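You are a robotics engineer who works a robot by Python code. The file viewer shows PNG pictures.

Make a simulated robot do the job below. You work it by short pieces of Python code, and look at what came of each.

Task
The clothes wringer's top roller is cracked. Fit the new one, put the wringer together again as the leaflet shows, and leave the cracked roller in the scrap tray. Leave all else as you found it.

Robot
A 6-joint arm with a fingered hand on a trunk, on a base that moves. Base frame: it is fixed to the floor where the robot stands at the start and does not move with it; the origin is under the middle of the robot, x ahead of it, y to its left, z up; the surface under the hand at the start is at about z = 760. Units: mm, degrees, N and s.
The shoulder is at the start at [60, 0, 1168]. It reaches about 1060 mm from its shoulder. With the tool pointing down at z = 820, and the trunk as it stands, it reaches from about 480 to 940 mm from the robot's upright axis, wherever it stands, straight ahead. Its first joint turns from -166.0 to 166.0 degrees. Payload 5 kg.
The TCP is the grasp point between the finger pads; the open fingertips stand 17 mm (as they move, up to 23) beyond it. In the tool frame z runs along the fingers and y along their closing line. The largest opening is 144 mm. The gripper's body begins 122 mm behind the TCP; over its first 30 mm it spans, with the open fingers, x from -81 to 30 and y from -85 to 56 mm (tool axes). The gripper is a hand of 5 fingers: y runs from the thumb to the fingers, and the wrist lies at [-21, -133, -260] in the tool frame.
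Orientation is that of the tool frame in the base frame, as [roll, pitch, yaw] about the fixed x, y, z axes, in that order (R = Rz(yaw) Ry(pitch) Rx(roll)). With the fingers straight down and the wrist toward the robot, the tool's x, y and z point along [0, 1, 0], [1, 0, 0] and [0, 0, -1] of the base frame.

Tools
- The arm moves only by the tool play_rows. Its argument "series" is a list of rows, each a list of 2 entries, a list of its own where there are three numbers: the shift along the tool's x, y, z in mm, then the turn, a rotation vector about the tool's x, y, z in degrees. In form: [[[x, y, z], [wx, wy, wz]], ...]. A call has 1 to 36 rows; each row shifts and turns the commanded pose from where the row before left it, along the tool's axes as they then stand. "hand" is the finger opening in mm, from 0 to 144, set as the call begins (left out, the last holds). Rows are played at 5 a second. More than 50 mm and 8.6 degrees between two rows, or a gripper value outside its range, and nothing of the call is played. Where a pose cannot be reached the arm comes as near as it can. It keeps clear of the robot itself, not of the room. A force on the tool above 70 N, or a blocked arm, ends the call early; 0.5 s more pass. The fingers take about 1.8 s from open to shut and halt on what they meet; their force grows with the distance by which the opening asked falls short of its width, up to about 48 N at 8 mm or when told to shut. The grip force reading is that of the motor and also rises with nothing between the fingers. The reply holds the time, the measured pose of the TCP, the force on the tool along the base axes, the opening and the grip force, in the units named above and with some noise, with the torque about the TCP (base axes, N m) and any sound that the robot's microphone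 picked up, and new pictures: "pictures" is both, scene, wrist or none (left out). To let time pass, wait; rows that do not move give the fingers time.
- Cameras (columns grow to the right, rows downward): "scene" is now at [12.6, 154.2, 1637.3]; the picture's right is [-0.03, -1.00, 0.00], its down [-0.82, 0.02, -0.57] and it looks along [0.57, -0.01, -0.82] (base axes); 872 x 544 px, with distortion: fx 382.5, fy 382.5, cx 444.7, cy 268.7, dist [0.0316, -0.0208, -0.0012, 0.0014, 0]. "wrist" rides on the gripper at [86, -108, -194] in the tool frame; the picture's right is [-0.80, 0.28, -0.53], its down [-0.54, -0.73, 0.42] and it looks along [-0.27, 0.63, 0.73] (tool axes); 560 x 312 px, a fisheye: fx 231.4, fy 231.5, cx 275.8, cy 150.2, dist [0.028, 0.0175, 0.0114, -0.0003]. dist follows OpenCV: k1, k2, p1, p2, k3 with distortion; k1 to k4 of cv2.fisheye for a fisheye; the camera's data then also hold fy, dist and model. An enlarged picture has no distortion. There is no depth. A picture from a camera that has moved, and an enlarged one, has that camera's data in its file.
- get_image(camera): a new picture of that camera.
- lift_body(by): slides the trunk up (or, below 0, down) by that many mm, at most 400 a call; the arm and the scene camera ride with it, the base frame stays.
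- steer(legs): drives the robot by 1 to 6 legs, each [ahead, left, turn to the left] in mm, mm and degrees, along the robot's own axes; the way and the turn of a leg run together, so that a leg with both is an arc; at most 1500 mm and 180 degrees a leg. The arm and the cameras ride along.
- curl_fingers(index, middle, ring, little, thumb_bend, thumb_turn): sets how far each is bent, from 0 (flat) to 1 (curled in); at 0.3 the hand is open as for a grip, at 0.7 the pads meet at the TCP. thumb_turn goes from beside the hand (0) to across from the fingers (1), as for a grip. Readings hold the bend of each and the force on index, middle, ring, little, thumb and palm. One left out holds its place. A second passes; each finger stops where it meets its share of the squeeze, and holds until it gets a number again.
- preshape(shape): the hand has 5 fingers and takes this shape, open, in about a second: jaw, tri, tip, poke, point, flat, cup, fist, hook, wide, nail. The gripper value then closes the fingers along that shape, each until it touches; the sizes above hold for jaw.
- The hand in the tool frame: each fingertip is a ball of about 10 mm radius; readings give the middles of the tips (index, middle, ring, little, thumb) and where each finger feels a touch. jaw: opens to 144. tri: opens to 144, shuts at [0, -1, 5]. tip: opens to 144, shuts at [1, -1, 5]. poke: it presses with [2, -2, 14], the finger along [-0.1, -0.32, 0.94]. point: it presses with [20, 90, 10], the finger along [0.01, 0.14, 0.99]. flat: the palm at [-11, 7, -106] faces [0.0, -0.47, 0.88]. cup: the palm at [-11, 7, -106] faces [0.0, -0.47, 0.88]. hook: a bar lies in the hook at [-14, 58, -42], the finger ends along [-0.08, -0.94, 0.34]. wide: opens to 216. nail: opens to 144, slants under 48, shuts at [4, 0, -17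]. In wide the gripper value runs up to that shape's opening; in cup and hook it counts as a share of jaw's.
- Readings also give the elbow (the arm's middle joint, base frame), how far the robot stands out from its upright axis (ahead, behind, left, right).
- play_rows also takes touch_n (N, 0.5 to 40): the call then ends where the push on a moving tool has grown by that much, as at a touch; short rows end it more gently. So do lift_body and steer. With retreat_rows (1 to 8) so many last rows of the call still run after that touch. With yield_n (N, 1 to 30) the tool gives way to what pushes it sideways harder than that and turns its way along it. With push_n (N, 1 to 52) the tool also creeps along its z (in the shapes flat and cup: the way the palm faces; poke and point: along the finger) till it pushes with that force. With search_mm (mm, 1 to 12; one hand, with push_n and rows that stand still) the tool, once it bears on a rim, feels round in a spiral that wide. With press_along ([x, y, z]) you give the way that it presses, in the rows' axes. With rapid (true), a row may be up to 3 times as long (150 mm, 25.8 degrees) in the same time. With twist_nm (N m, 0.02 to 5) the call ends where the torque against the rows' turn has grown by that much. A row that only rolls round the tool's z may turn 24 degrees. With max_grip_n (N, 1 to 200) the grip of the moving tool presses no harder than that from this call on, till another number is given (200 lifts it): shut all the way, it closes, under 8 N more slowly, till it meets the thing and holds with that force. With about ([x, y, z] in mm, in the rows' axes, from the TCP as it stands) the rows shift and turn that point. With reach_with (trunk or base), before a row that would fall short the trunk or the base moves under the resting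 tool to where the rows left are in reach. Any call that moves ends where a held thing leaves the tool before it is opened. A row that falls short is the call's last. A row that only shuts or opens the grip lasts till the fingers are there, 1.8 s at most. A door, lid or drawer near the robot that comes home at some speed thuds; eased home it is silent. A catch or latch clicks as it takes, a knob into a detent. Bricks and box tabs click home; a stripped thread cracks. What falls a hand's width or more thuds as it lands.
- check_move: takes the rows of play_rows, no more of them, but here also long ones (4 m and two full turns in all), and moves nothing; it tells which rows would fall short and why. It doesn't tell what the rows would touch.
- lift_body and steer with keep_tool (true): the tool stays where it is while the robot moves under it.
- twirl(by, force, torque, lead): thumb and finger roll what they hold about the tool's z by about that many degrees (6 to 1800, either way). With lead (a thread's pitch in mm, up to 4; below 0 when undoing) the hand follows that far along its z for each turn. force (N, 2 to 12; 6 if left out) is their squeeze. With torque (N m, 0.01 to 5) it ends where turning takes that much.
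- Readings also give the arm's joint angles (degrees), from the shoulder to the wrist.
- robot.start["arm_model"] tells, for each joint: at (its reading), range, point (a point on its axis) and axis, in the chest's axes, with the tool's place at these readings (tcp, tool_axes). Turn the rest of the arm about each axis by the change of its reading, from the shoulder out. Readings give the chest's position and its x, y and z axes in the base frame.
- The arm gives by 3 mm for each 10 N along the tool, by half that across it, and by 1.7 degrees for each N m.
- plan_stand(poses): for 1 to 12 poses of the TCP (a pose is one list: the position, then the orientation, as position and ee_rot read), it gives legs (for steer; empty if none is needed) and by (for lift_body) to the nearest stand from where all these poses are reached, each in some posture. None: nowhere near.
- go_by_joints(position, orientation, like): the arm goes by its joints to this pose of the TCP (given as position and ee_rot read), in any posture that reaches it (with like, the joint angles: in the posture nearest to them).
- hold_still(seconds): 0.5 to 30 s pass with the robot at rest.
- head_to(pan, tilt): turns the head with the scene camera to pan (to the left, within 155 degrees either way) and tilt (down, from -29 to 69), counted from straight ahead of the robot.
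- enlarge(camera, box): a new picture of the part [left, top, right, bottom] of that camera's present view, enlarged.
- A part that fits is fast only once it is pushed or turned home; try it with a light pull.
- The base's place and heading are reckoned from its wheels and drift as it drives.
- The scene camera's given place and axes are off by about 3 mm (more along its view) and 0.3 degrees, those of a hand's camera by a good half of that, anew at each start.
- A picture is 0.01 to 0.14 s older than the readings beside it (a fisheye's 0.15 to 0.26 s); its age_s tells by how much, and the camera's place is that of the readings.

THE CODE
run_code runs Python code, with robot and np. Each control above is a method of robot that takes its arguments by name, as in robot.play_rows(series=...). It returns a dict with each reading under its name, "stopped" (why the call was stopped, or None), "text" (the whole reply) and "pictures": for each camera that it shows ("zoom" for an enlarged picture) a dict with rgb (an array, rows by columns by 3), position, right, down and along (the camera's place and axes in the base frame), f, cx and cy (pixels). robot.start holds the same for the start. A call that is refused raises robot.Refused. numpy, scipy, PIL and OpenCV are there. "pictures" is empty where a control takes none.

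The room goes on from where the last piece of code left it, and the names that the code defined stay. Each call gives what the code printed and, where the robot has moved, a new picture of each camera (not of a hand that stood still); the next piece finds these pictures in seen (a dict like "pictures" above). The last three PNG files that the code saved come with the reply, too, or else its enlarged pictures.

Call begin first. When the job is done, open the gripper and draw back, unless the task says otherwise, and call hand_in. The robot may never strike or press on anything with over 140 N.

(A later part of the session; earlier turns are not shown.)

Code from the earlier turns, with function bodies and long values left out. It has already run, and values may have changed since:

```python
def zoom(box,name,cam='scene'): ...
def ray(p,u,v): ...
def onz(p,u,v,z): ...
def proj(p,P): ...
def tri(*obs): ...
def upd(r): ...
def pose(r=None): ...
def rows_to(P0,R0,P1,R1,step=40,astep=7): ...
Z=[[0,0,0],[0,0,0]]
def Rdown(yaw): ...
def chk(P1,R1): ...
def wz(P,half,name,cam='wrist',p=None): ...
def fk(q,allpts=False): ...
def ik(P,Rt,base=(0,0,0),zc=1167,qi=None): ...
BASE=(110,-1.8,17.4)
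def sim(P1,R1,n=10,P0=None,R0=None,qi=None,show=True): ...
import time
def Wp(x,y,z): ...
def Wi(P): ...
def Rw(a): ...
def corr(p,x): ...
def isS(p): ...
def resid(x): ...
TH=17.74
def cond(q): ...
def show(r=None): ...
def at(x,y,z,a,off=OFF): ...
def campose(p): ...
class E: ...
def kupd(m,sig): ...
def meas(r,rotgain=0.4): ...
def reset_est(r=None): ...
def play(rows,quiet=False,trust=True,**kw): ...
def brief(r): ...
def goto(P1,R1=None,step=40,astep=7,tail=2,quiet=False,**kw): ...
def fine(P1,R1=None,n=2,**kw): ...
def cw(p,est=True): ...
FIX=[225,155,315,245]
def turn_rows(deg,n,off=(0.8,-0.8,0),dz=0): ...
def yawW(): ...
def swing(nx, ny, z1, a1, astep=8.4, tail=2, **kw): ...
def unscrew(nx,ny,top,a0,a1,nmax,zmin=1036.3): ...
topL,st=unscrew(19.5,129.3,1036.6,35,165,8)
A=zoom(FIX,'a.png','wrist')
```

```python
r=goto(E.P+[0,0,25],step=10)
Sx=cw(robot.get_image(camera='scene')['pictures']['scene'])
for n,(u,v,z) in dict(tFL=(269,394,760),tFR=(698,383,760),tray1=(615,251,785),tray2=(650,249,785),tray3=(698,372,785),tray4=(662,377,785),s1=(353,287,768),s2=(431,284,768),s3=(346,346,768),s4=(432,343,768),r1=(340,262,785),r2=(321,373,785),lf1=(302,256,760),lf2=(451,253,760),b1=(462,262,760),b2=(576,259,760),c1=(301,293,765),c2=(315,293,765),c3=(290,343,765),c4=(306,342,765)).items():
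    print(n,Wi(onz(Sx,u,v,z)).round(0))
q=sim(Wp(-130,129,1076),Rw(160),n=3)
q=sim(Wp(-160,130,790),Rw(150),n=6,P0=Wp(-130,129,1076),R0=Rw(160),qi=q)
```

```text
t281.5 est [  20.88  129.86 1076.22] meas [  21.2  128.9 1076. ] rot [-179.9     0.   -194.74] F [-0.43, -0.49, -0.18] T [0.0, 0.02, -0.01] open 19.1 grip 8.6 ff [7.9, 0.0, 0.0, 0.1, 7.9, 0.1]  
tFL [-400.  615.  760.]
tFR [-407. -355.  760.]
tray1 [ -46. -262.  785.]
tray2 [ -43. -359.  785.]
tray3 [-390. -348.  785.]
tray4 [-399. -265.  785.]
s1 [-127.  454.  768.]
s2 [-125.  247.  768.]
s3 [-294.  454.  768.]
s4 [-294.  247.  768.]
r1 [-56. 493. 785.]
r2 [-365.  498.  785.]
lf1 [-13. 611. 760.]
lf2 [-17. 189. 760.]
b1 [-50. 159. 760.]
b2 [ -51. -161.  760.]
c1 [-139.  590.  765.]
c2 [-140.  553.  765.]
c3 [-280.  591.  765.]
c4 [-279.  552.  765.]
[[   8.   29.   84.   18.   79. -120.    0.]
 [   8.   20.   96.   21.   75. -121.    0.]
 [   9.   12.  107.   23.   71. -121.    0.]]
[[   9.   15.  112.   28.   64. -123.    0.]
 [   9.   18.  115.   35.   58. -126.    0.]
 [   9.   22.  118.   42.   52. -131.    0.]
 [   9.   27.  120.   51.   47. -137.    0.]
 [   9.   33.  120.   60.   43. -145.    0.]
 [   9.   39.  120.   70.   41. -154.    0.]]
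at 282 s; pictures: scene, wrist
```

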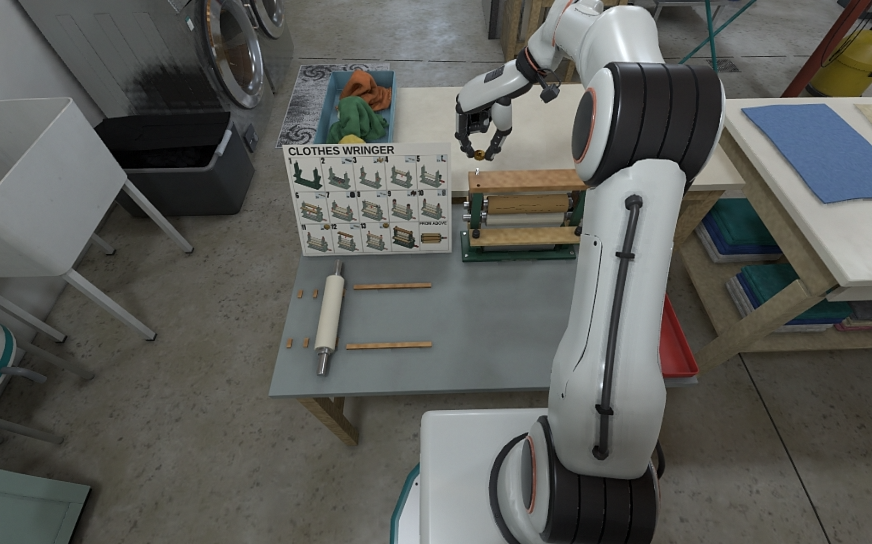

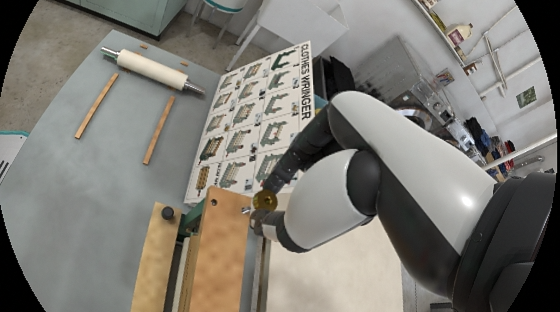

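```python
for a,qi in [(180,[9,39,120,70,41,-154]),(165,[9,39,120,70,41,-154]),(140,[9,39,120,70,41,-154]),(0,[-11,39,120,-70,53,136]),(30,[-11,39,120,-70,53,136])]:
    print('yaw',a)
    for x in (-180,-230,-280):
        s_=''
        for y in (190,130,20,-110,-180):
            q,e=ik(Wp(x,y,778),Rw(a),BASE,1167,np.array(qi,float)); s_+=f'({x},{y}) q4 {q[2]:.0f} q6 {q[4]:.0f} q7 {q[5]:.0f}{"!" if e>1 else ""} | '
        print(s_)
```

```text
yaw 180
(-180,190) q4 111 q6 52 q7 -157 | (-180,130) q4 110 q6 55 q7 -160 | (-180,20) q4 104 q6 63 q7 -163 | (-180,-110) q4 91 q6 74 q7 -168 | (-180,-180) q4 81 q6 82 q7 -171 | 
(-230,190) q4 121 q6 49 q7 -163 | (-230,130) q4 119 q6 52 q7 -165 | (-230,20) q4 113 q6 59 q7 -168 | (-230,-110) q4 100 q6 70 q7 -171 | (-230,-180) q4 90 q6 77 q7 -172! | 
(-280,190) q4 129 q6 46 q7 -170 | (-280,130) q4 128 q6 49 q7 -171 | (-280,20) q4 121 q6 56 q7 -172 | (-280,-110) q4 108 q6 67 q7 -172! | (-280,-180) q4 98 q6 73 q7 -172! | 
yaw 165
(-180,190) q4 118 q6 44 q7 -157 | (-180,130) q4 117 q6 47 q7 -158 | (-180,20) q4 111 q6 54 q7 -159 | (-180,-110) q4 98 q6 66 q7 -161 | (-180,-180) q4 88 q6 73 q7 -162 | 
(-230,190) q4 127 q6 43 q7 -165 | (-230,130) q4 125 q6 45 q7 -165 | (-230,20) q4 119 q6 52 q7 -165 | (-230,-110) q4 106 q6 63 q7 -165 | (-230,-180) q4 96 q6 70 q7 -166 | 
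(-280,190) q4 134 q6 42 q7 -172! | (-280,130) q4 133 q6 44 q7 -172! | (-280,20) q4 127 q6 50 q7 -171 | (-280,-110) q4 113 q6 61 q7 -169 | (-280,-180) q4 103 q6 68 q7 -170 | 
yaw 140
(-180,190) q4 128 q6 34 q7 -165 | (-180,130) q4 127 q6 37 q7 -163 | (-180,20) q4 121 q6 42 q7 -159 | (-180,-110) q4 109 q6 50 q7 -153 | (-180,-180) q4 100 q6 57 q7 -151 | 
(-230,190) q4 135 q6 36 q7 -172! | (-230,130) q4 135 q6 38 q7 -172! | (-230,20) q4 129 q6 42 q7 -167 | (-230,-110) q4 116 q6 50 q7 -160 | (-230,-180) q4 107 q6 56 q7 -157 | 
(-280,190) q4 141 q6 36 q7 -172! | (-280,130) q4 140 q6 38 q7 -172! | (-280,20) q4 135 q6 42 q7 -172! | (-280,-110) q4 123 q6 49 q7 -166 | (-280,-180) q4 113 q6 55 q7 -162 | 
yaw 0
(-180,190) q4 107 q6 64 q7 134 | (-180,130) q4 112 q6 59 q7 135 | (-180,20) q4 118 q6 52 q7 137 | (-180,-110) q4 119 q6 46 q7 135 | (-180,-180) q4 116 q6 43 q7 132 | 
(-230,190) q4 115 q6 61 q7 140 | (-230,130) q4 121 q6 56 q7 142 | (-230,20) q4 127 q6 49 q7 144 | (-230,-110) q4 127 q6 44 q7 144 | (-230,-180) q4 125 q6 41 q7 141 | 
(-280,190) q4 123 q6 58 q7 145 | (-280,130) q4 128 q6 53 q7 148 | (-280,20) q4 135 q6 47 q7 152 | (-280,-110) q4 136 q6 42 q7 153 | (-280,-180) q4 133 q6 40 q7 150 | 
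yaw 30
(-180,190) q4 120 q6 48 q7 137 | (-180,130) q4 125 q6 44 q7 141 | (-180,20) q4 130 q6 39 q7 147 | (-180,-110) q4 129 q6 34 q7 149 | (-180,-180) q4 125 q6 30 q7 149 | 
(-230,190) q4 128 q6 47 q7 144 | (-230,130) q4 133 q6 44 q7 149 | (-230,20) q4 138 q6 40 q7 156 | (-230,-110) q4 137 q6 36 q7 158 | (-230,-180) q4 133 q6 33 q7 158 | 
(-280,190) q4 134 q6 46 q7 151 | (-280,130) q4 140 q6 44 q7 157 | (-280,20) q4 145 q6 42 q7 165 | (-280,-110) q4 144 q6 40 q7 165 | (-280,-180) q4 140 q6 37 q7 164 |
at 282 s; pictures: none, as the robot has not moved
```

```python
r=goto(*at(-185,60,1076,165),step=30)
r=goto(*at(-185,40,800,165),step=30)
r=fine(*at(-185,40,790,165),n=1)
r=goto(*at(-185,40,768,165),step=1,touch_n=1.5); show()
A=zoom(FIX,'a.png','wrist')
B=wz(Wp(-185,40,770),30,'b.png','scene')
```

```text
t283.7 est [-184.06   60.47 1075.97] meas [-183.6   61.4 1074.6] rot [-180.      0.1  -194.84] F [-1.2, -0.77, -0.57] T [0.01, 0.03, 0.0] open 19.1 grip 9.3 ff [7.7, 0.0, 0.0, 0.1, 7.9, 0.1]  
t286.8 est [-184.02   40.03  799.91] meas [-183.9   38.5  799.3] rot [-179.9     0.   -194.74] F [0.01, -0.11, -1.04] T [0.02, 0.02, -0.01] open 19.4 grip 9.2 ff [8.1, 0.1, 0.0, 0.0, 8.3, 0.0]  
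t287.9 est [-184.19   41.02  790.11] meas [-184.8   41.3  789.9] rot [-179.9     0.   -194.74] F [0.13, 0.0, -0.84] T [0.0, 0.02, 0.01] open 19.4 grip 8.5 ff [8.2, 0.0, 0.1, 0.0, 8.2, 0.1]  
t291.4 est [-184.25   40.82  778.  ] meas [-184.2   40.6  778. ] rot [-179.9     0.   -194.74] F [-1.2, -0.1, 0.3] T [0.04, -0.02, 0.02] open 19.4 grip 8.6 ff [8.5, 0.0, 0.1, 0.0, 8.3, 0.0] STOP: stopped in row 15: the force on the tool changed by as much as was asked; the commanded pose now lies on the row's line, as far along as the tool got 
W [-184.15   40.63  778.  ] yaw -194.7 tips [1.5, 18.3, 5.5] [-1.2, -22.7, 4.6] touch [[1.2, 10.7, 6.7], None, None, None, [-1.0, -14.0, 3.8]] mean None q [20.7, 43.1, 0.0, 113.3, 43.7, 52.4, -159.5]
at 291 s; pictures: scene, wrist, a.png, b.png
```

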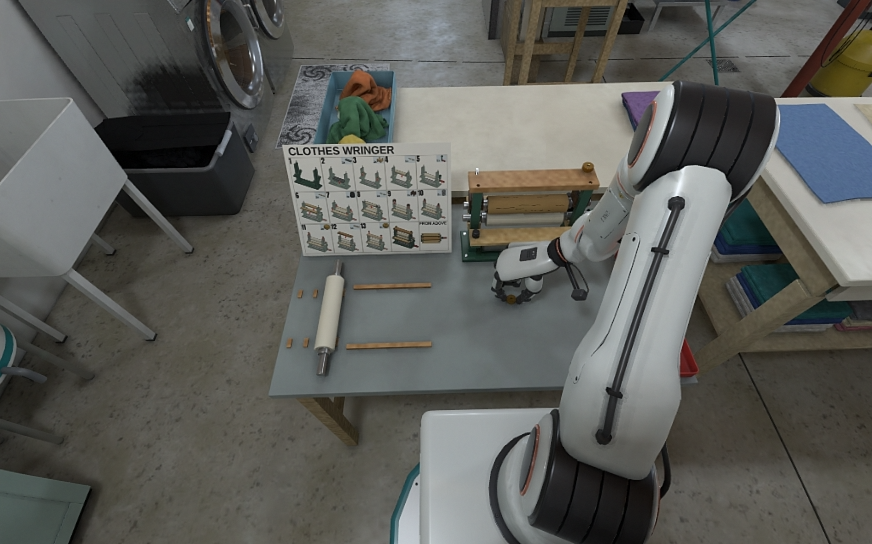

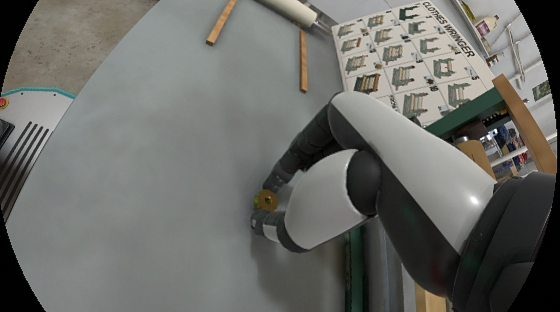

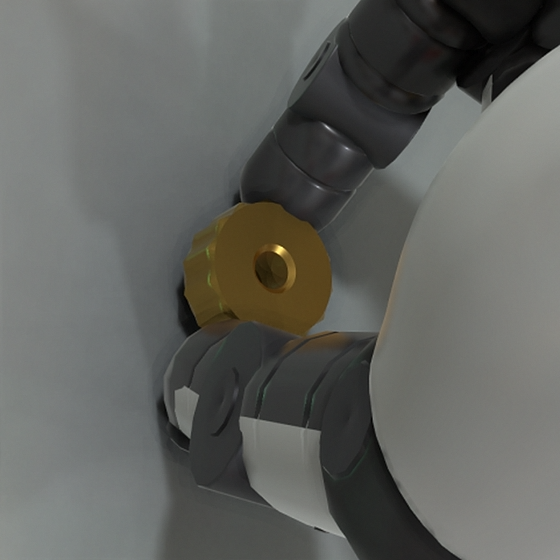

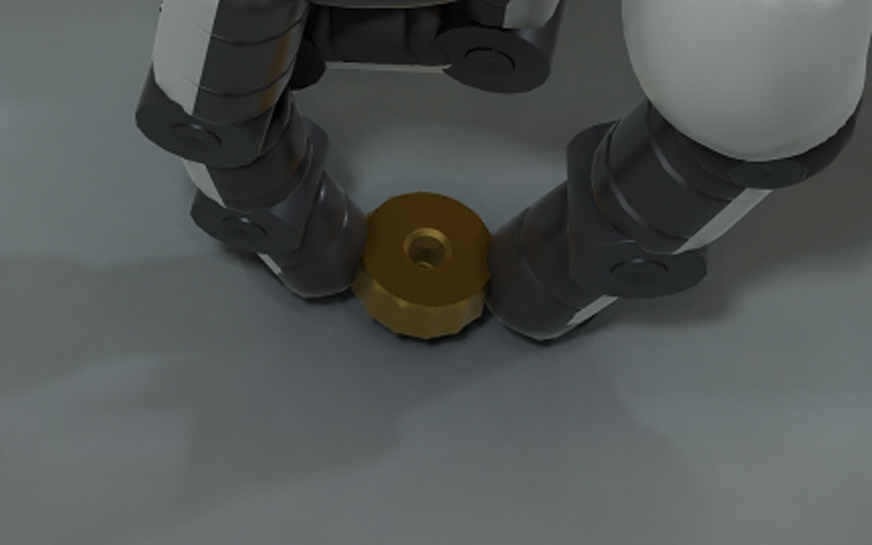

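```python
r=play([[[0,0,-0.5],[0,0,0]],Z],quiet=True)
r=play([Z]*3,hand=40)
A=zoom(FIX,'a.png','wrist'); NLtab=(A,E.P.copy(),E.R)
r=goto(E.P+[0,0,40],step=10)
B=wz(Wp(-185,40,770),30,'b.png','scene')
q=sim(*at(-185,-60,1080,135),n=5)
```

```text
t293.8 est [-184.15   40.76  778.57] meas [-184.2   40.6  778.1] rot [-179.9     0.   -194.74] F [0.01, 0.08, 0.12] T [0.0, 0.04, 0.0] open 41.1 grip 0.1 ff [0.1, 0.0, 0.1, 0.0, 0.2, 0.0]  
t295.3 est [-184.3    40.92  818.55] meas [-184.8   41.5  818.2] rot [-179.9     0.   -194.74] F [-0.33, -0.26, 0.35] T [0.0, 0.0, 0.02] open 41.1 grip 0.1 ff [0.1, 0.0, 0.0, 0.0, 0.1, 0.0]  
[[  23.   30.  117.   37.   57. -150.    0.]
 [  26.   23.  118.   34.   60. -143.    0.]
 [  28.   16.  118.   31.   63. -135.    0.]
 [  31.   11.  117.   28.   66. -128.    0.]
 [  33.    6.  115.   24.   70. -120.    0.]]
at 295 s; pictures: scene, wrist, a.png, b.png
```

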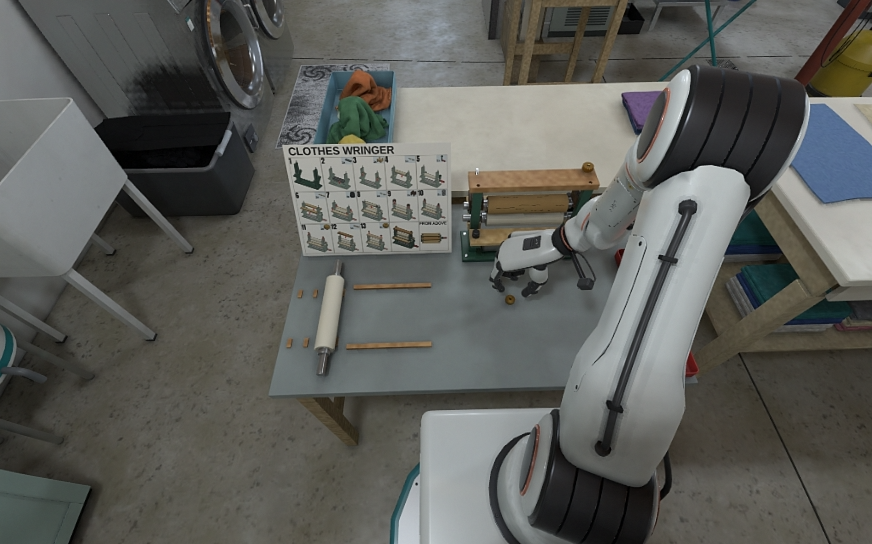

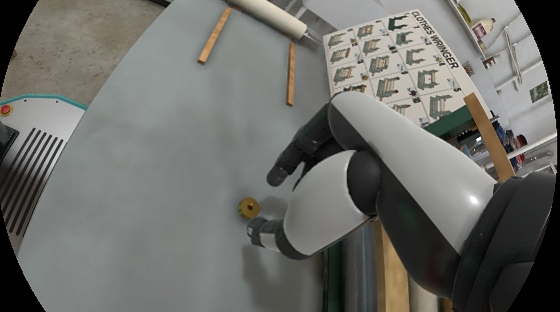

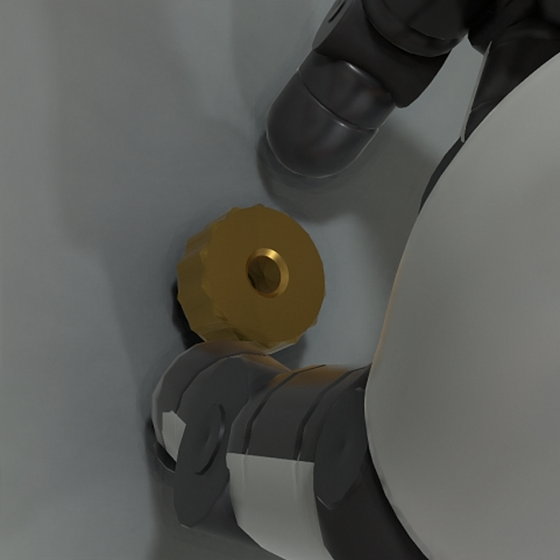

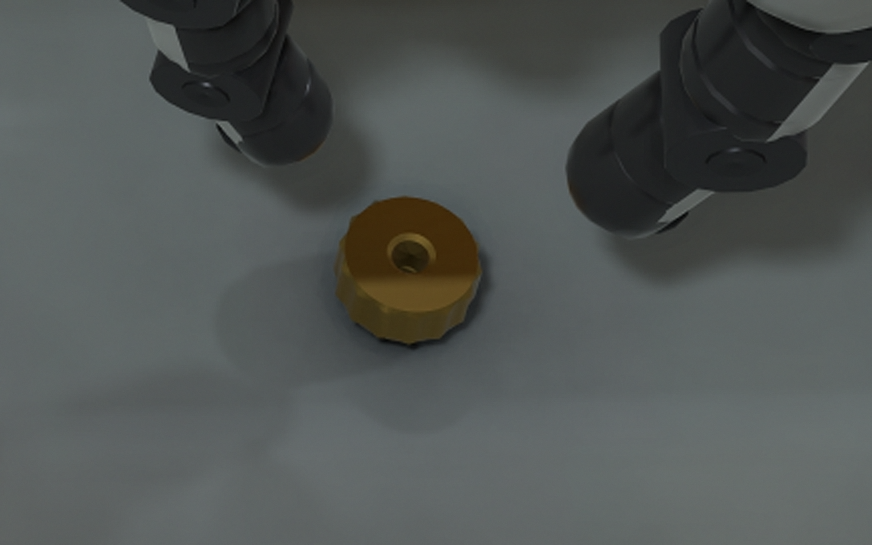

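```python
r=goto(*at(-185,40,1080,150),hand=42)
r=goto(*at(19.8,-129.1,1075,110))
r=fine(*at(19.8,-129.1,1056,100),n=2)
r=fine(*at(19.8,-129.1,1044,100),n=1)
r=goto(*at(19.8,-129.1,1036.0,100),step=2,touch_n=2)
r=play([Z]*4,hand=0,max_grip_n=14); show()
A0=zoom(FIX,'a.png','wrist')
B0=wz(Wp(19.8,-129.1,1030),30,'b.png','scene')
```

```text
t297.3 est [-184.29   40.88 1079.92] meas [-183.7   41.  1080.6] rot [179.8   -0.1  149.26] F [-0.78, -0.24, 0.85] T [0.02, 0.01, -0.01] open 42.7 grip 0.1 ff [0.0, 0.1, 0.0, 0.0, 0.0, 0.0]  
t299.5 est [  20.42 -129.02 1075.36] meas [  19.8 -128.7 1076.1] rot [-179.8    -0.1   109.86] F [0.88, -0.45, -0.14] T [0.01, 0.0, -0.02] open 42.8 grip 0.1 ff [0.0, 0.1, 0.1, 0.1, 0.0, 0.0]  
t301.5 est [  20.67 -129.45 1056.  ] meas [  20.5 -130.5 1056.4] rot [179.8   -0.1   99.86] F [0.33, -0.19, -0.06] T [-0.01, 0.02, 0.0] open 42.8 grip 0.2 ff [0.0, 0.1, 0.1, 0.1, 0.0, 0.0]  
t302.4 est [  20.52 -129.53 1043.84] meas [  20.6 -129.3 1043.5] rot [179.8   -0.1   99.86] F [-0.12, -0.33, -0.08] T [0.0, 0.03, 0.0] open 42.8 grip 0.0 ff [0.1, 0.1, 0.1, 0.0, 0.0, 0.0]  
t303.8 est [  20.69 -129.62 1035.84] meas [  20.2 -131.4 1034.9] rot [179.8   -0.1   99.86] F [0.24, -0.23, -0.25] T [0.0, -0.01, -0.03] open 42.8 grip 0.0 ff [0.0, 0.0, 0.0, 0.1, 0.1, 0.0]  
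t306.1 est [  20.69 -129.62 1035.84] meas [  20.2 -131.4 1034.8] rot [179.8   -0.1   99.96] F [0.07, -0.08, 0.21] T [-0.01, -0.01, 0.05] open 20.8 grip 6.5 ff [5.6, 0.1, 0.0, 0.1, 5.6, 0.0]  
W [  20.24 -131.43 1034.8 ] yaw 100.0 tips [0.7, 17.4, 6.2] [0.2, -23.4, 4.4] touch [[-0.4, 10.2, 6.5], None, None, None, [2.0, -13.8, 3.8]] mean [0.07, -0.08, 0.21] q [25.0, 29.2, 0.0, 89.3, 26.3, 41.3, -71.6]
at 306 s; pictures: scene, wrist, a.png, b.png
```

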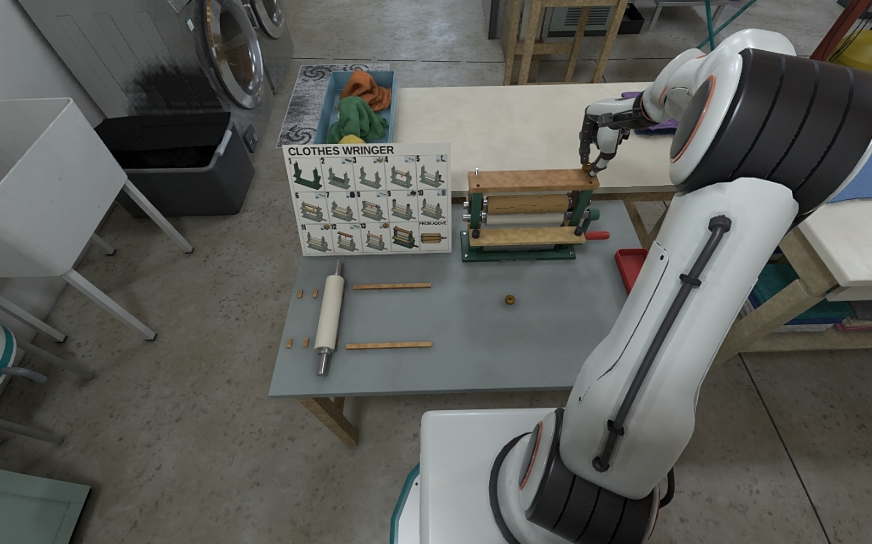

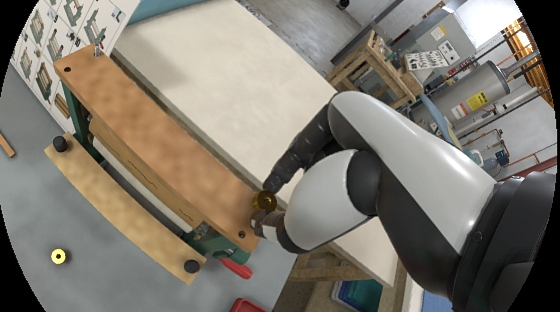

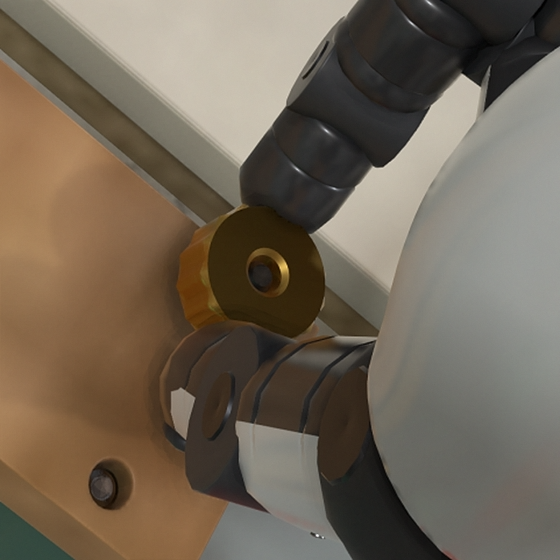

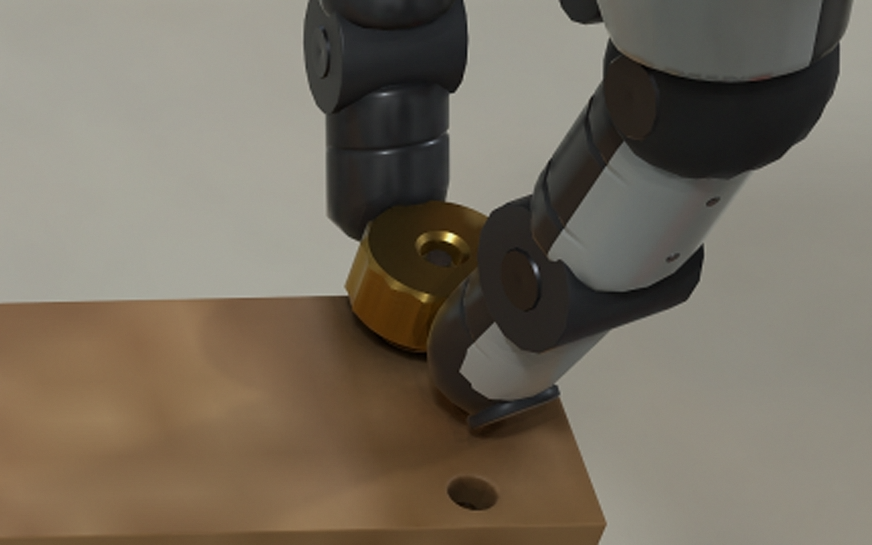

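```python
r=play([Z]*5,trust=False)
for i in range(8):
    r=play(turn_rows(-4,1,off=(0.8,-1.6,0))+[Z]*3,trust=False)
A=zoom(FIX,'a.png','wrist')
B=wz(Wp(19.8,-129.1,1030),30,'b.png','scene')
```

```text
t307.3 est [  20.69 -129.62 1035.84] meas [  20.2 -131.4 1034.8] rot [179.8   -0.1   99.96] F [-0.11, 0.16, 0.33] T [-0.01, 0.0, 0.01] open 20.8 grip 6.6 ff [5.7, 0.1, 0.2, 0.0, 5.6, 0.0]  
t308.4 est [  20.72 -129.5  1035.84] meas [  20.3 -131.  1034.7] rot [-179.9     0.1   103.96] F [-0.16, -1.03, -0.1] T [0.0, 0.0, 0.0] open 20.8 grip 6.6 ff [5.1, 0.1, 0.0, 0.1, 6.4, 0.1]  
t309.9 est [  20.74 -129.38 1035.84] meas [  20.3 -130.7 1036.1] rot [180.     0.3  108.06] F [0.75, -0.41, 0.02] T [-0.03, -0.03, -0.02] open 20.9 grip 6.9 ff [5.9, 0.0, 0.0, 0.0, 5.0, 0.0]  
t310.7 est [  20.76 -129.25 1035.84] meas [  20.2 -130.2 1035.9] rot [-180.      0.1   111.86] F [0.56, -0.01, 0.33] T [0.02, 0.02, -0.02] open 20.9 grip 6.1 ff [5.5, 0.1, 0.1, 0.1, 5.3, 0.0]  
t311.6 est [  20.76 -129.13 1035.84] meas [  20.3 -130.4 1035.9] rot [-179.9     0.2   116.16] F [-0.62, 0.84, -0.01] T [0.0, 0.02, -0.03] open 21.0 grip 6.3 ff [5.5, 0.0, 0.0, 0.0, 5.2, 0.0]  
t312.5 est [  20.76 -129.   1035.84] meas [  20.3 -130.2 1035.9] rot [-180.      0.2   119.96] F [-0.71, 1.17, 0.29] T [0.01, -0.01, 0.0] open 21.5 grip 6.1 ff [5.5, 0.1, 0.0, 0.0, 5.2, 0.0]  
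t313.4 est [  20.75 -128.88 1035.84] meas [  21.3 -129.2 1034.8] rot [-180.      0.1   123.86] F [-0.79, -0.14, 0.4] T [-0.01, 0.01, -0.04] open 22.5 grip 6.4 ff [4.9, 0.0, 0.1, 0.0, 5.3, 0.0]  
t314.6 est [  20.73 -128.76 1035.84] meas [  21.  -129.1 1034.9] rot [-179.9     0.    127.86] F [-1.17, -0.29, 0.29] T [0.0, 0.01, -0.07] open 21.2 grip 6.1 ff [4.4, 0.1, 0.0, 0.0, 5.2, 0.0]  
t315.4 est [  20.7  -128.63 1035.84] meas [  21.  -129.  1034.9] rot [-179.9    -0.2   131.66] F [-0.95, -1.39, 0.28] T [-0.02, 0.03, -0.01] open 22.5 grip 6.0 ff [4.9, 0.0, 0.0, 0.1, 6.4, 0.0]
at 315 s; pictures: scene, wrist, a.png, b.png
```

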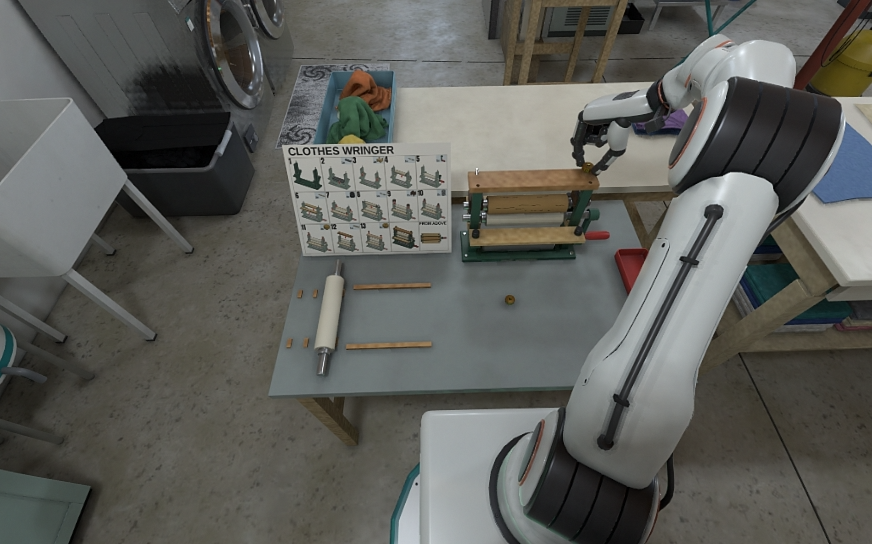

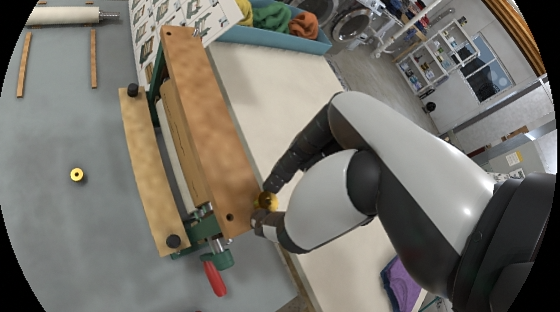

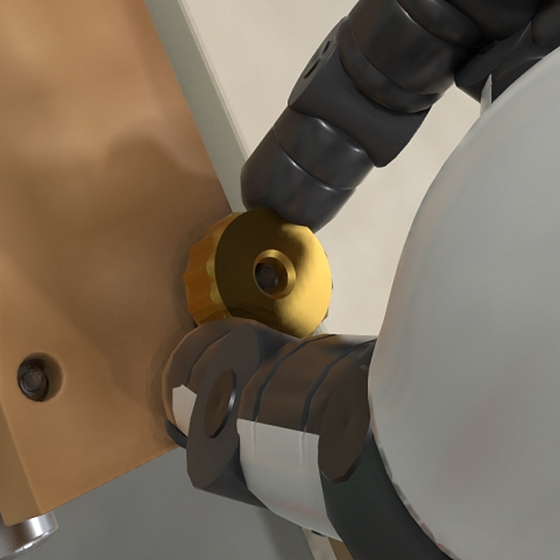

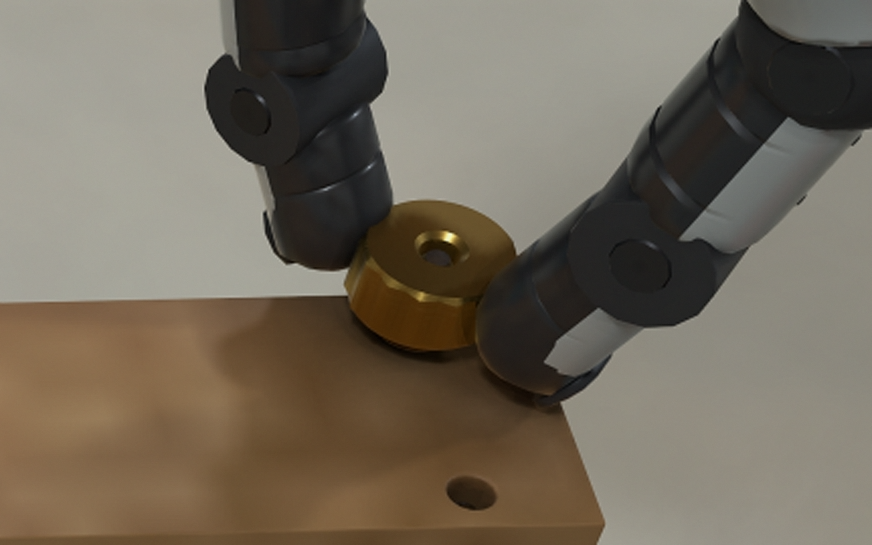

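```python
r=play([Z],hand=38)
topR,st=unscrew(19.4,-129.1,1034.1,15,145,14,zmin=1036.0);print(st)
A=zoom(FIX,'a.png','wrist')
B=wz(Wp(19.8,-129.1,1030),30,'b.png','scene')
```

```text
t316.9 est [  20.7  -128.63 1035.84] meas [  21.4 -129.  1034.9] rot [-179.9     0.    131.86] F [-0.28, -0.26, -0.1] T [-0.02, -0.02, -0.02] open 39.9 grip 0.1 ff [0.0, 0.0, 0.0, 0.0, 0.1, 0.0]  
0 top 1034.46 open 23.0 touch [2.9, 13.3, 5.8] [-1.8, -11.9, 3.4] F [-1.83 -0.66 -2.11] Tz -0.01 pull -2.49 -4.6 t 327.4
1 top 1034.82 open 22.1 touch [1.4, 11.3, 5.8] [-1.0, -15.5, 5.4] F [-1.83  0.4   1.07] Tz -0.02 pull -2.58 -1.51 t 341.8
2 top 1035.18 open 18.7 touch [2.0, 12.2, 5.7] [-2.2, -13.5, 4.7] F [-2.87  0.08  0.54] Tz -0.03 pull -3.92 -3.38 t 354.9
3 top 1035.54 open 20.3 touch [2.3, 11.6, 5.7] [-2.0, -14.4, 3.5] F [-3.02  1.13  1.17] Tz -0.05 pull -1.84 -0.67 t 368.0
4 top 1035.91 open 18.9 touch [1.8, 11.4, 6.2] [-1.9, -14.2, 4.0] F [-3.07  1.    0.17] Tz -0.01 pull -3.41 -3.24 t 381.2
5 top 1036.27 open 20.8 touch [0.8, 13.2, 6.3] [-2.2, -12.9, 3.8] F [-3.61 -0.36  1.08] Tz -0.05 pull -2.6 -1.52 t 393.9
6 top 1036.63 open 21.3 touch [3.5, 13.0, 6.0] [-1.3, -13.2, 4.0] F [-2.51 -0.7   0.27] Tz -0.05 pull -3.31 -3.04 t 407.9
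7 top 1036.99 open 20.1 touch [1.8, 12.3, 6.3] [-2.3, -13.7, 4.0] F [-1.63  0.57  0.58] Tz -0.02 pull -2.58 -2.0 t 420.7
8 top 1037.35 open 19.4 touch [2.3, 11.3, 5.3] [-0.6, -13.5, 4.1] F [-0.66  1.27  0.29] Tz -0.03 pull -3.51 -3.22 t 433.5
9 top 1037.71 open 20.6 touch [2.7, 13.5, 5.8] [-1.9, -12.8, 3.9] F [-2.15 -0.77 -0.38] Tz -0.05 pull -2.58 -2.96 t 446.2
10 top 1038.07 open 22.6 touch [1.8, 12.6, 5.6] [-1.8, -12.9, 3.6] F [-2.4  -1.76  0.91] Tz 0.02 pull -1.57 -0.66 t 459.2
11 top 1038.43 open 22.7 touch [1.9, 10.9, 5.2] [-1.4, -13.2, 4.3] F [-1.85  0.62  0.03] Tz 0.01 pull -0.72 -0.69 t 471.6
free?
at 472 s; pictures: scene, wrist, a.png, b.png
```

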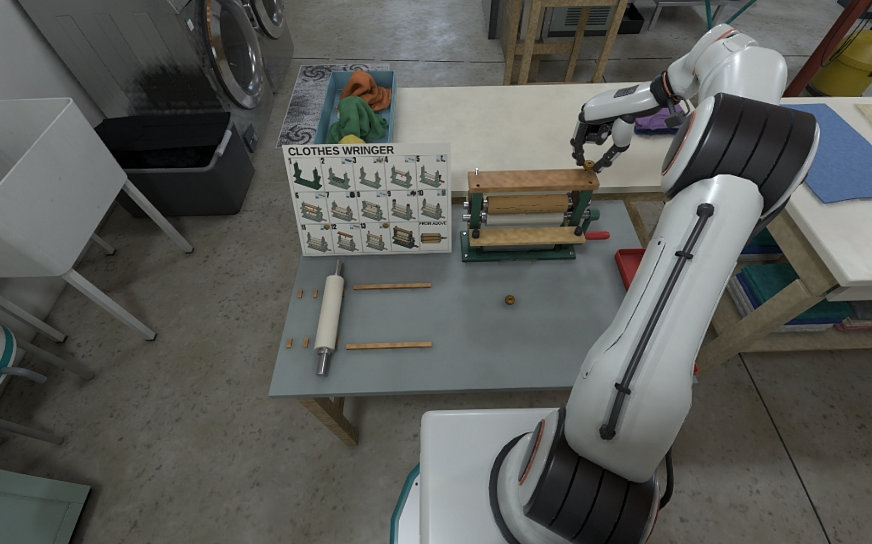

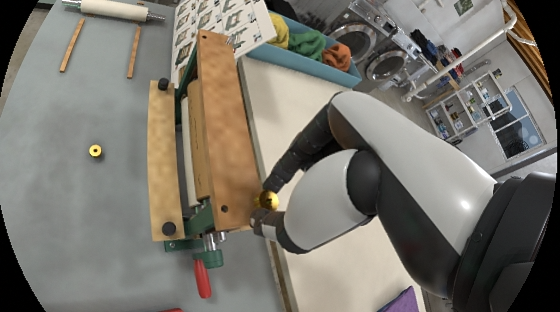

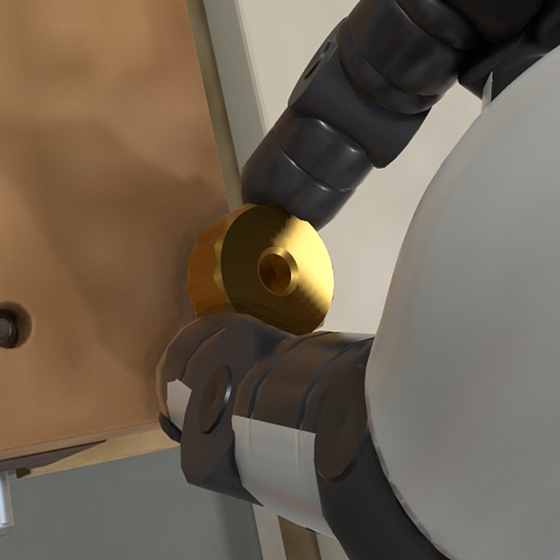

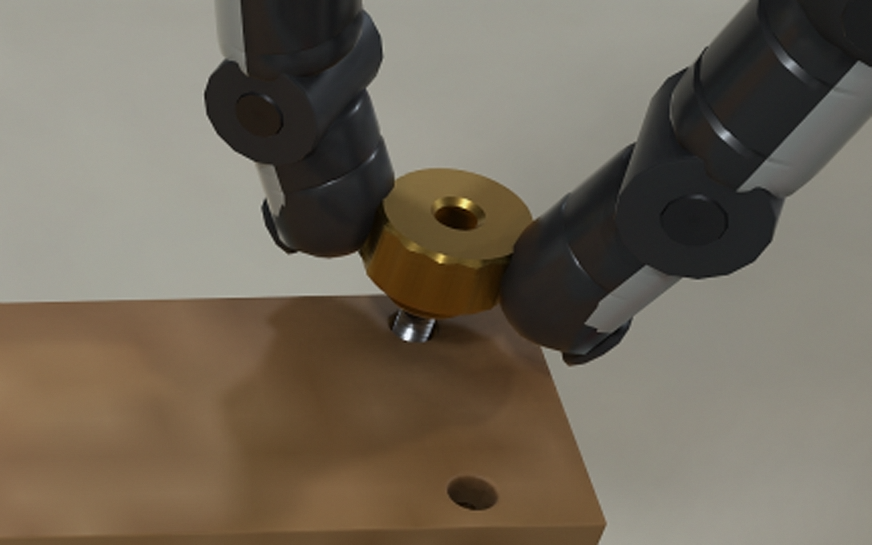

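```python
NRfree=(A,E.P.copy(),E.R)
for i in range(4):
    r=play([[[0,0,-1.5],[0,0,0]]]*2+[Z]*3,touch_n=4,trust=False)
    if r['stopped']: break
assert not r['stopped'] and r['opening']>15
r=goto(E.P+[0,0,25],step=10)
r=goto(*at(-185,-50,1076,150),step=30)
r=goto(*at(-185,-50,800,150),step=30)
r=fine(*at(-185,-50,788,150),n=1)
r=goto(*at(-185,-50,768,150),step=1,touch_n=1.5); show()
A=zoom(FIX,'a.png','wrist')
```

```text
t472.8 est [  20.27 -128.73 1042.43] meas [  21.4 -130.2 1042.8] rot [179.9    0.1  145.06] F [-1.15, 1.23, -0.86] T [0.02, 0.04, 0.01] open 20.6 grip 8.7 ff [7.2, 0.0, 0.0, 0.1, 6.6, 0.0]  
t474.0 est [  20.27 -128.73 1045.43] meas [  21.7 -130.  1047.7] rot [180.     0.2  145.06] F [-0.23, 0.01, -0.47] T [0.02, 0.05, 0.01] open 21.3 grip 8.8 ff [7.5, 0.0, 0.0, 0.0, 7.5, 0.1]  
t475.2 est [  20.27 -128.73 1048.43] meas [  21.7 -128.1 1050.9] rot [180.     0.2  145.06] F [-0.24, -0.11, -0.31] T [0.01, 0.03, 0.0] open 21.2 grip 8.8 ff [6.8, 0.0, 0.1, 0.0, 6.7, 0.0]  
t476.5 est [  20.27 -128.73 1051.43] meas [  20.3 -130.  1053.5] rot [180.     0.2  145.06] F [0.27, -0.29, -0.59] T [0.04, -0.01, 0.03] open 21.2 grip 8.8 ff [6.8, 0.1, 0.0, 0.0, 6.8, 0.0]  
t477.6 est [  20.5  -128.8  1076.41] meas [  21.7 -129.2 1076.2] rot [180.     0.2  145.06] F [0.43, 0.48, -0.13] T [0.0, 0.04, 0.03] open 21.2 grip 8.4 ff [6.7, 0.0, 0.0, 0.0, 6.8, 0.1]  
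t480.1 est [-184.24  -50.32 1077.39] meas [-184.5  -50.9 1078.2] rot [180.     0.   150.16] F [-1.24, 0.37, -0.59] T [0.02, 0.03, 0.0] open 21.2 grip 9.2 ff [6.9, 0.0, 0.0, 0.1, 6.7, 0.1]  
t482.6 est [-183.86  -49.58  800.38] meas [-183.3  -49.4  800.6] rot [180.    -0.1  150.16] F [0.55, 0.09, -1.15] T [-0.02, 0.04, -0.02] open 22.3 grip 8.5 ff [7.5, 0.0, 0.0, 0.1, 7.4, 0.0]  
t483.4 est [-184.13  -49.67  788.17] meas [-185.2  -49.7  788. ] rot [180.     0.2  149.76] F [0.02, 0.07, -1.02] T [0.02, 0.03, 0.0] open 22.3 grip 9.6 ff [7.4, 0.1, 0.1, 0.1, 7.5, 0.1]  
t486.5 est [-184.15  -49.61  778.5 ] meas [-184.9  -50.5  778.5] rot [180.     0.2  149.76] F [-0.2, 0.3, 1.2] T [-0.01, 0.04, -0.04] open 21.4 grip 8.7 ff [7.6, 0.1, 0.0, 0.0, 7.9, 0.0] STOP: stopped in row 13: the force on the tool changed by as much as was asked; the commanded pose now lies on the row's line, as far along as the tool got 
W [-184.85  -50.49  778.5 ] yaw 149.8 tips [1.4, 17.6, 5.5] [1.2, -21.6, 3.5] touch [[1.9, 11.5, 6.1], None, None, None, [0.2, -14.3, 5.6]] mean None q [31.7, 43.6, 0.0, 112.1, 47.1, 51.0, -157.6]
at 486 s; pictures: scene, wrist, a.png
```

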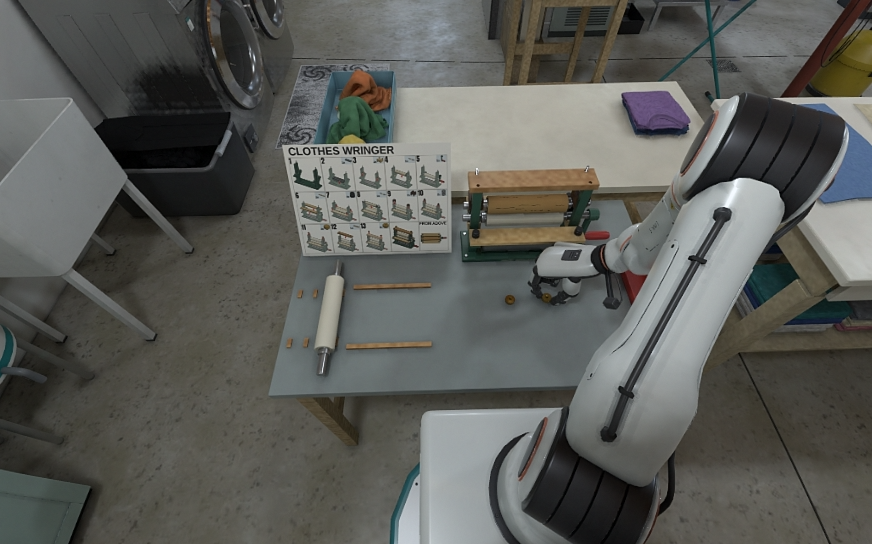

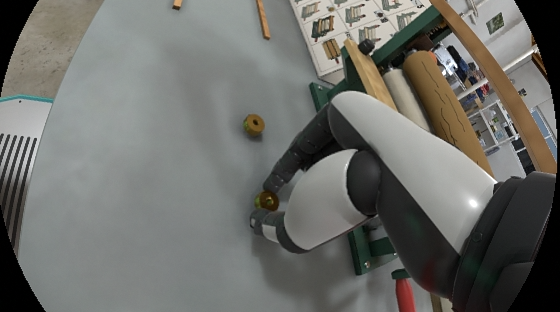

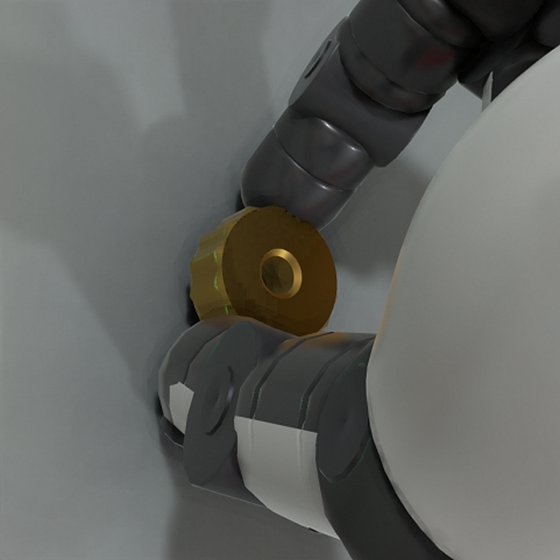

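```python
r=play([[[0,0,-0.5],[0,0,0]],Z],quiet=True)
r=play([Z]*3,hand=40)
A=zoom(FIX,'a.png','wrist'); NRtab=(A,E.P.copy(),E.R)
r=goto(E.P+[0,0,40],step=10)
r=goto(*at(-185,-50,1080,140))
r=upd(robot.preshape(shape='tri'))
r=goto(*at(0,0,1075,90),hand=85); show(); print(r['fingertips'])
q=sim(*at(0,0,1014,90),n=2)
q=sim(*at(-210,150,1075,140),n=5,qi=q,P0=Wp(0,0,1075),R0=Rw(90))
q=sim(*at(-210,310,950,180),n=3,qi=q,P0=Wp(-210,150,1075),R0=Rw(140))
q=sim(*at(-210,310,783,180),n=3,qi=q,P0=Wp(-210,310,950),R0=Rw(180))
```

```text
t488.8 est [-184.04  -49.84  778.68] meas [-184.9  -50.4  778.4] rot [180.     0.2  149.76] F [-0.19, 0.03, 0.53] T [-0.03, 0.02, -0.02] open 37.2 grip 0.1 ff [0.1, 0.0, 0.0, 0.0, 0.0, 0.1]  
t490.2 est [-184.1   -49.79  818.02] meas [-184.   -49.6  817.3] rot [180.     0.2  149.76] F [-0.1, 0.07, 0.59] T [0.02, 0.0, 0.02] open 38.6 grip 0.1 ff [0.0, 0.0, 0.0, 0.0, 0.1, 0.1]  
t492.3 est [-184.39  -49.54 1079.09] meas [-185.2  -49.2 1078.4] rot [-179.7     0.    140.06] F [0.27, -0.16, 1.15] T [0.0, -0.01, -0.02] open 38.6 grip 0.1 ff [0.0, 0.0, 0.1, 0.0, 0.0, 0.0]  
t496.3 est [   1.86   -0.38 1075.59] meas [   2.7   -0.2 1076.4] rot [-179.9    -0.1    89.86] F [0.62, -0.15, 0.13] T [0.02, -0.02, 0.03] open 85.3 grip 0.1 ff [0.0, 0.0, 0.1, 0.0, 0.1, 0.1]  
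W [   2.68   -0.24 1076.4 ] yaw 89.9 tips [12.2, 52.1, 5.3] [-0.4, -53.4, 3.7] touch None mean [0.62, -0.15, 0.13] q [10.7, 16.1, 0.0, 102.2, 7.7, 30.2, -30.3]
[[12.2, 52.1, 5.3], [-12.1, 53.3, 5.3], [-35.2, -9.9, -78.6], [-51.4, -12.0, -88.0], [-0.4, -53.4, 3.7]]
[[ 11.  18. 104.  11.  26. -32.   0.]
 [ 11.  21. 105.  16.  21. -35.   0.]]
[[  11.   11.  110.   20.   32.  -50.    0.]
 [  10.    6.  116.   28.   36.  -67.    0.]
 [  10.    1.  121.   31.   41.  -81.    0.]
 [   8.   -3.  126.   32.   47.  -91.    0.]
 [   6.   -7.  130.   32.   52. -100.    0.]]
[[   0.    1.  128.   36.   52. -112.    0.]
 [  -6.   10.  124.   39.   53. -123.    0.]
 [ -13.   20.  118.   38.   55. -131.    0.]]
[[ -13.   26.  118.   46.   50. -138.    0.]
 [ -13.   34.  117.   53.   47. -146.    0.]
 [ -13.   42.  115.   60.   44. -153.    0.]]
at 496 s; pictures: scene, wrist, a.png
```

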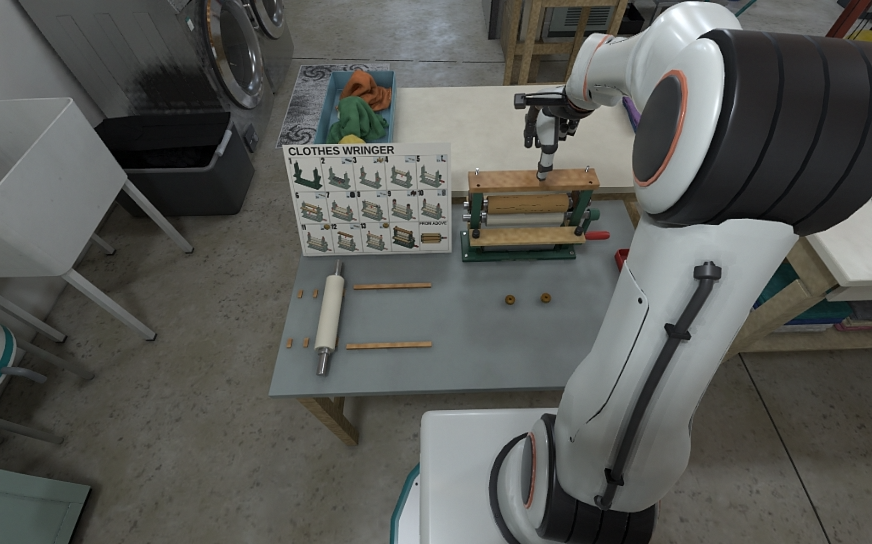

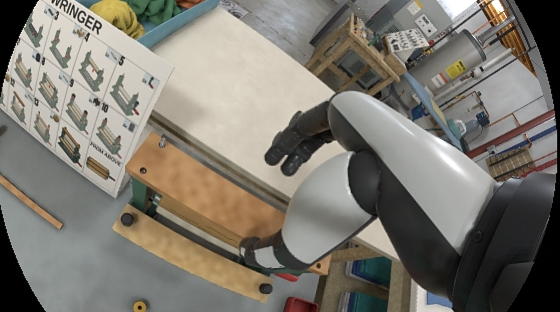

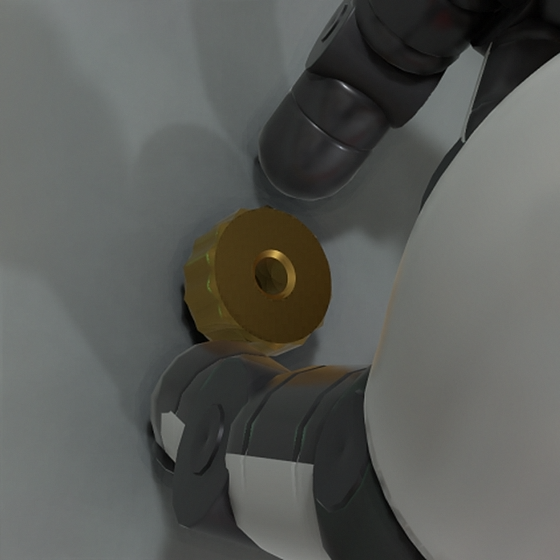

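```python
OT=np.array([0,-0.8,0])
r=fine(*at(0,0,1045,90,OT),n=2)
r=goto(*at(0,0,1014.5,90,OT),step=4,touch_n=3)
r=fine(*at(0,0,1014.5,90,OT),n=1)
r=play([Z]*6,hand=0,max_grip_n=20,trust=False); show(); print(r['fingertips'])
r=play([Z]*4,trust=False)
BAR0=(E.P.copy(),E.R)
BARL0=zoom([100,110,190,200],'a.png','wrist')
B=zoom([450,130,620,236],'b.png')
```

```text
t498.1 est [   0.81    0.2  1045.23] meas [   0.7    0.3 1045.7] rot [-179.9    -0.1    89.86] F [0.02, -0.01, -0.16] T [-0.03, 0.01, 0.03] open 85.3 grip 0.0 ff [0.0, 0.1, 0.1, 0.1, 0.0, 0.1]  
t500.3 est [   0.62   -0.29 1014.52] meas [   1.1   -2.4 1014.4] rot [180.     0.2   90.26] F [-0.28, -0.38, 0.61] T [0.01, 0.0, 0.0] open 85.3 grip 0.1 ff [0.0, 0.1, 0.0, 0.0, 0.0, 0.0]  
t501.2 est [   0.8    0.  1014.5] meas [   1.2   -2.3 1014.3] rot [180.     0.2   90.26] F [-0.31, -0.29, 0.01] T [-0.02, -0.04, 0.0] open 85.3 grip 0.0 ff [0.0, 0.1, 0.0, 0.0, 0.0, 0.1]  
t504.2 est [   0.8    0.  1014.5] meas [   0.8   -1.8 1014.3] rot [179.9    0.2   90.26] F [0.08, -0.09, -0.07] T [0.03, -0.01, 0.02] open 48.6 grip 19.8 ff [9.6, 9.4, 0.1, 0.1, 18.8, 0.0]  
W [   0.8    -1.85 1014.3 ] yaw 90.3 tips [12.3, 32.6, 6.6] [-0.4, -38.2, 4.3] touch [[11.5, 27.0, 6.2], [-12.3, 26.1, 5.5], None, None, [0.4, -30.1, 3.4]] mean [0.08, -0.09, -0.07] q [10.7, 20.3, 0.0, 105.9, 16.2, 21.3, -35.2]
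[[12.3, 32.6, 6.6], [-11.7, 32.6, 4.6], [-36.1, -6.8, -91.5], [-51.8, -8.1, -99.7], [-0.4, -38.2, 4.3]]
t505.1 est [   0.8    0.  1014.5] meas [   0.8   -1.8 1014.3] rot [179.9    0.2   90.26] F [0.28, -0.05, 0.15] T [0.0, -0.06, 0.02] open 48.6 grip 20.1 ff [9.7, 9.4, 0.0, 0.1, 18.8, 0.0]
at 505 s; pictures: scene, wrist, a.png, b.png
```

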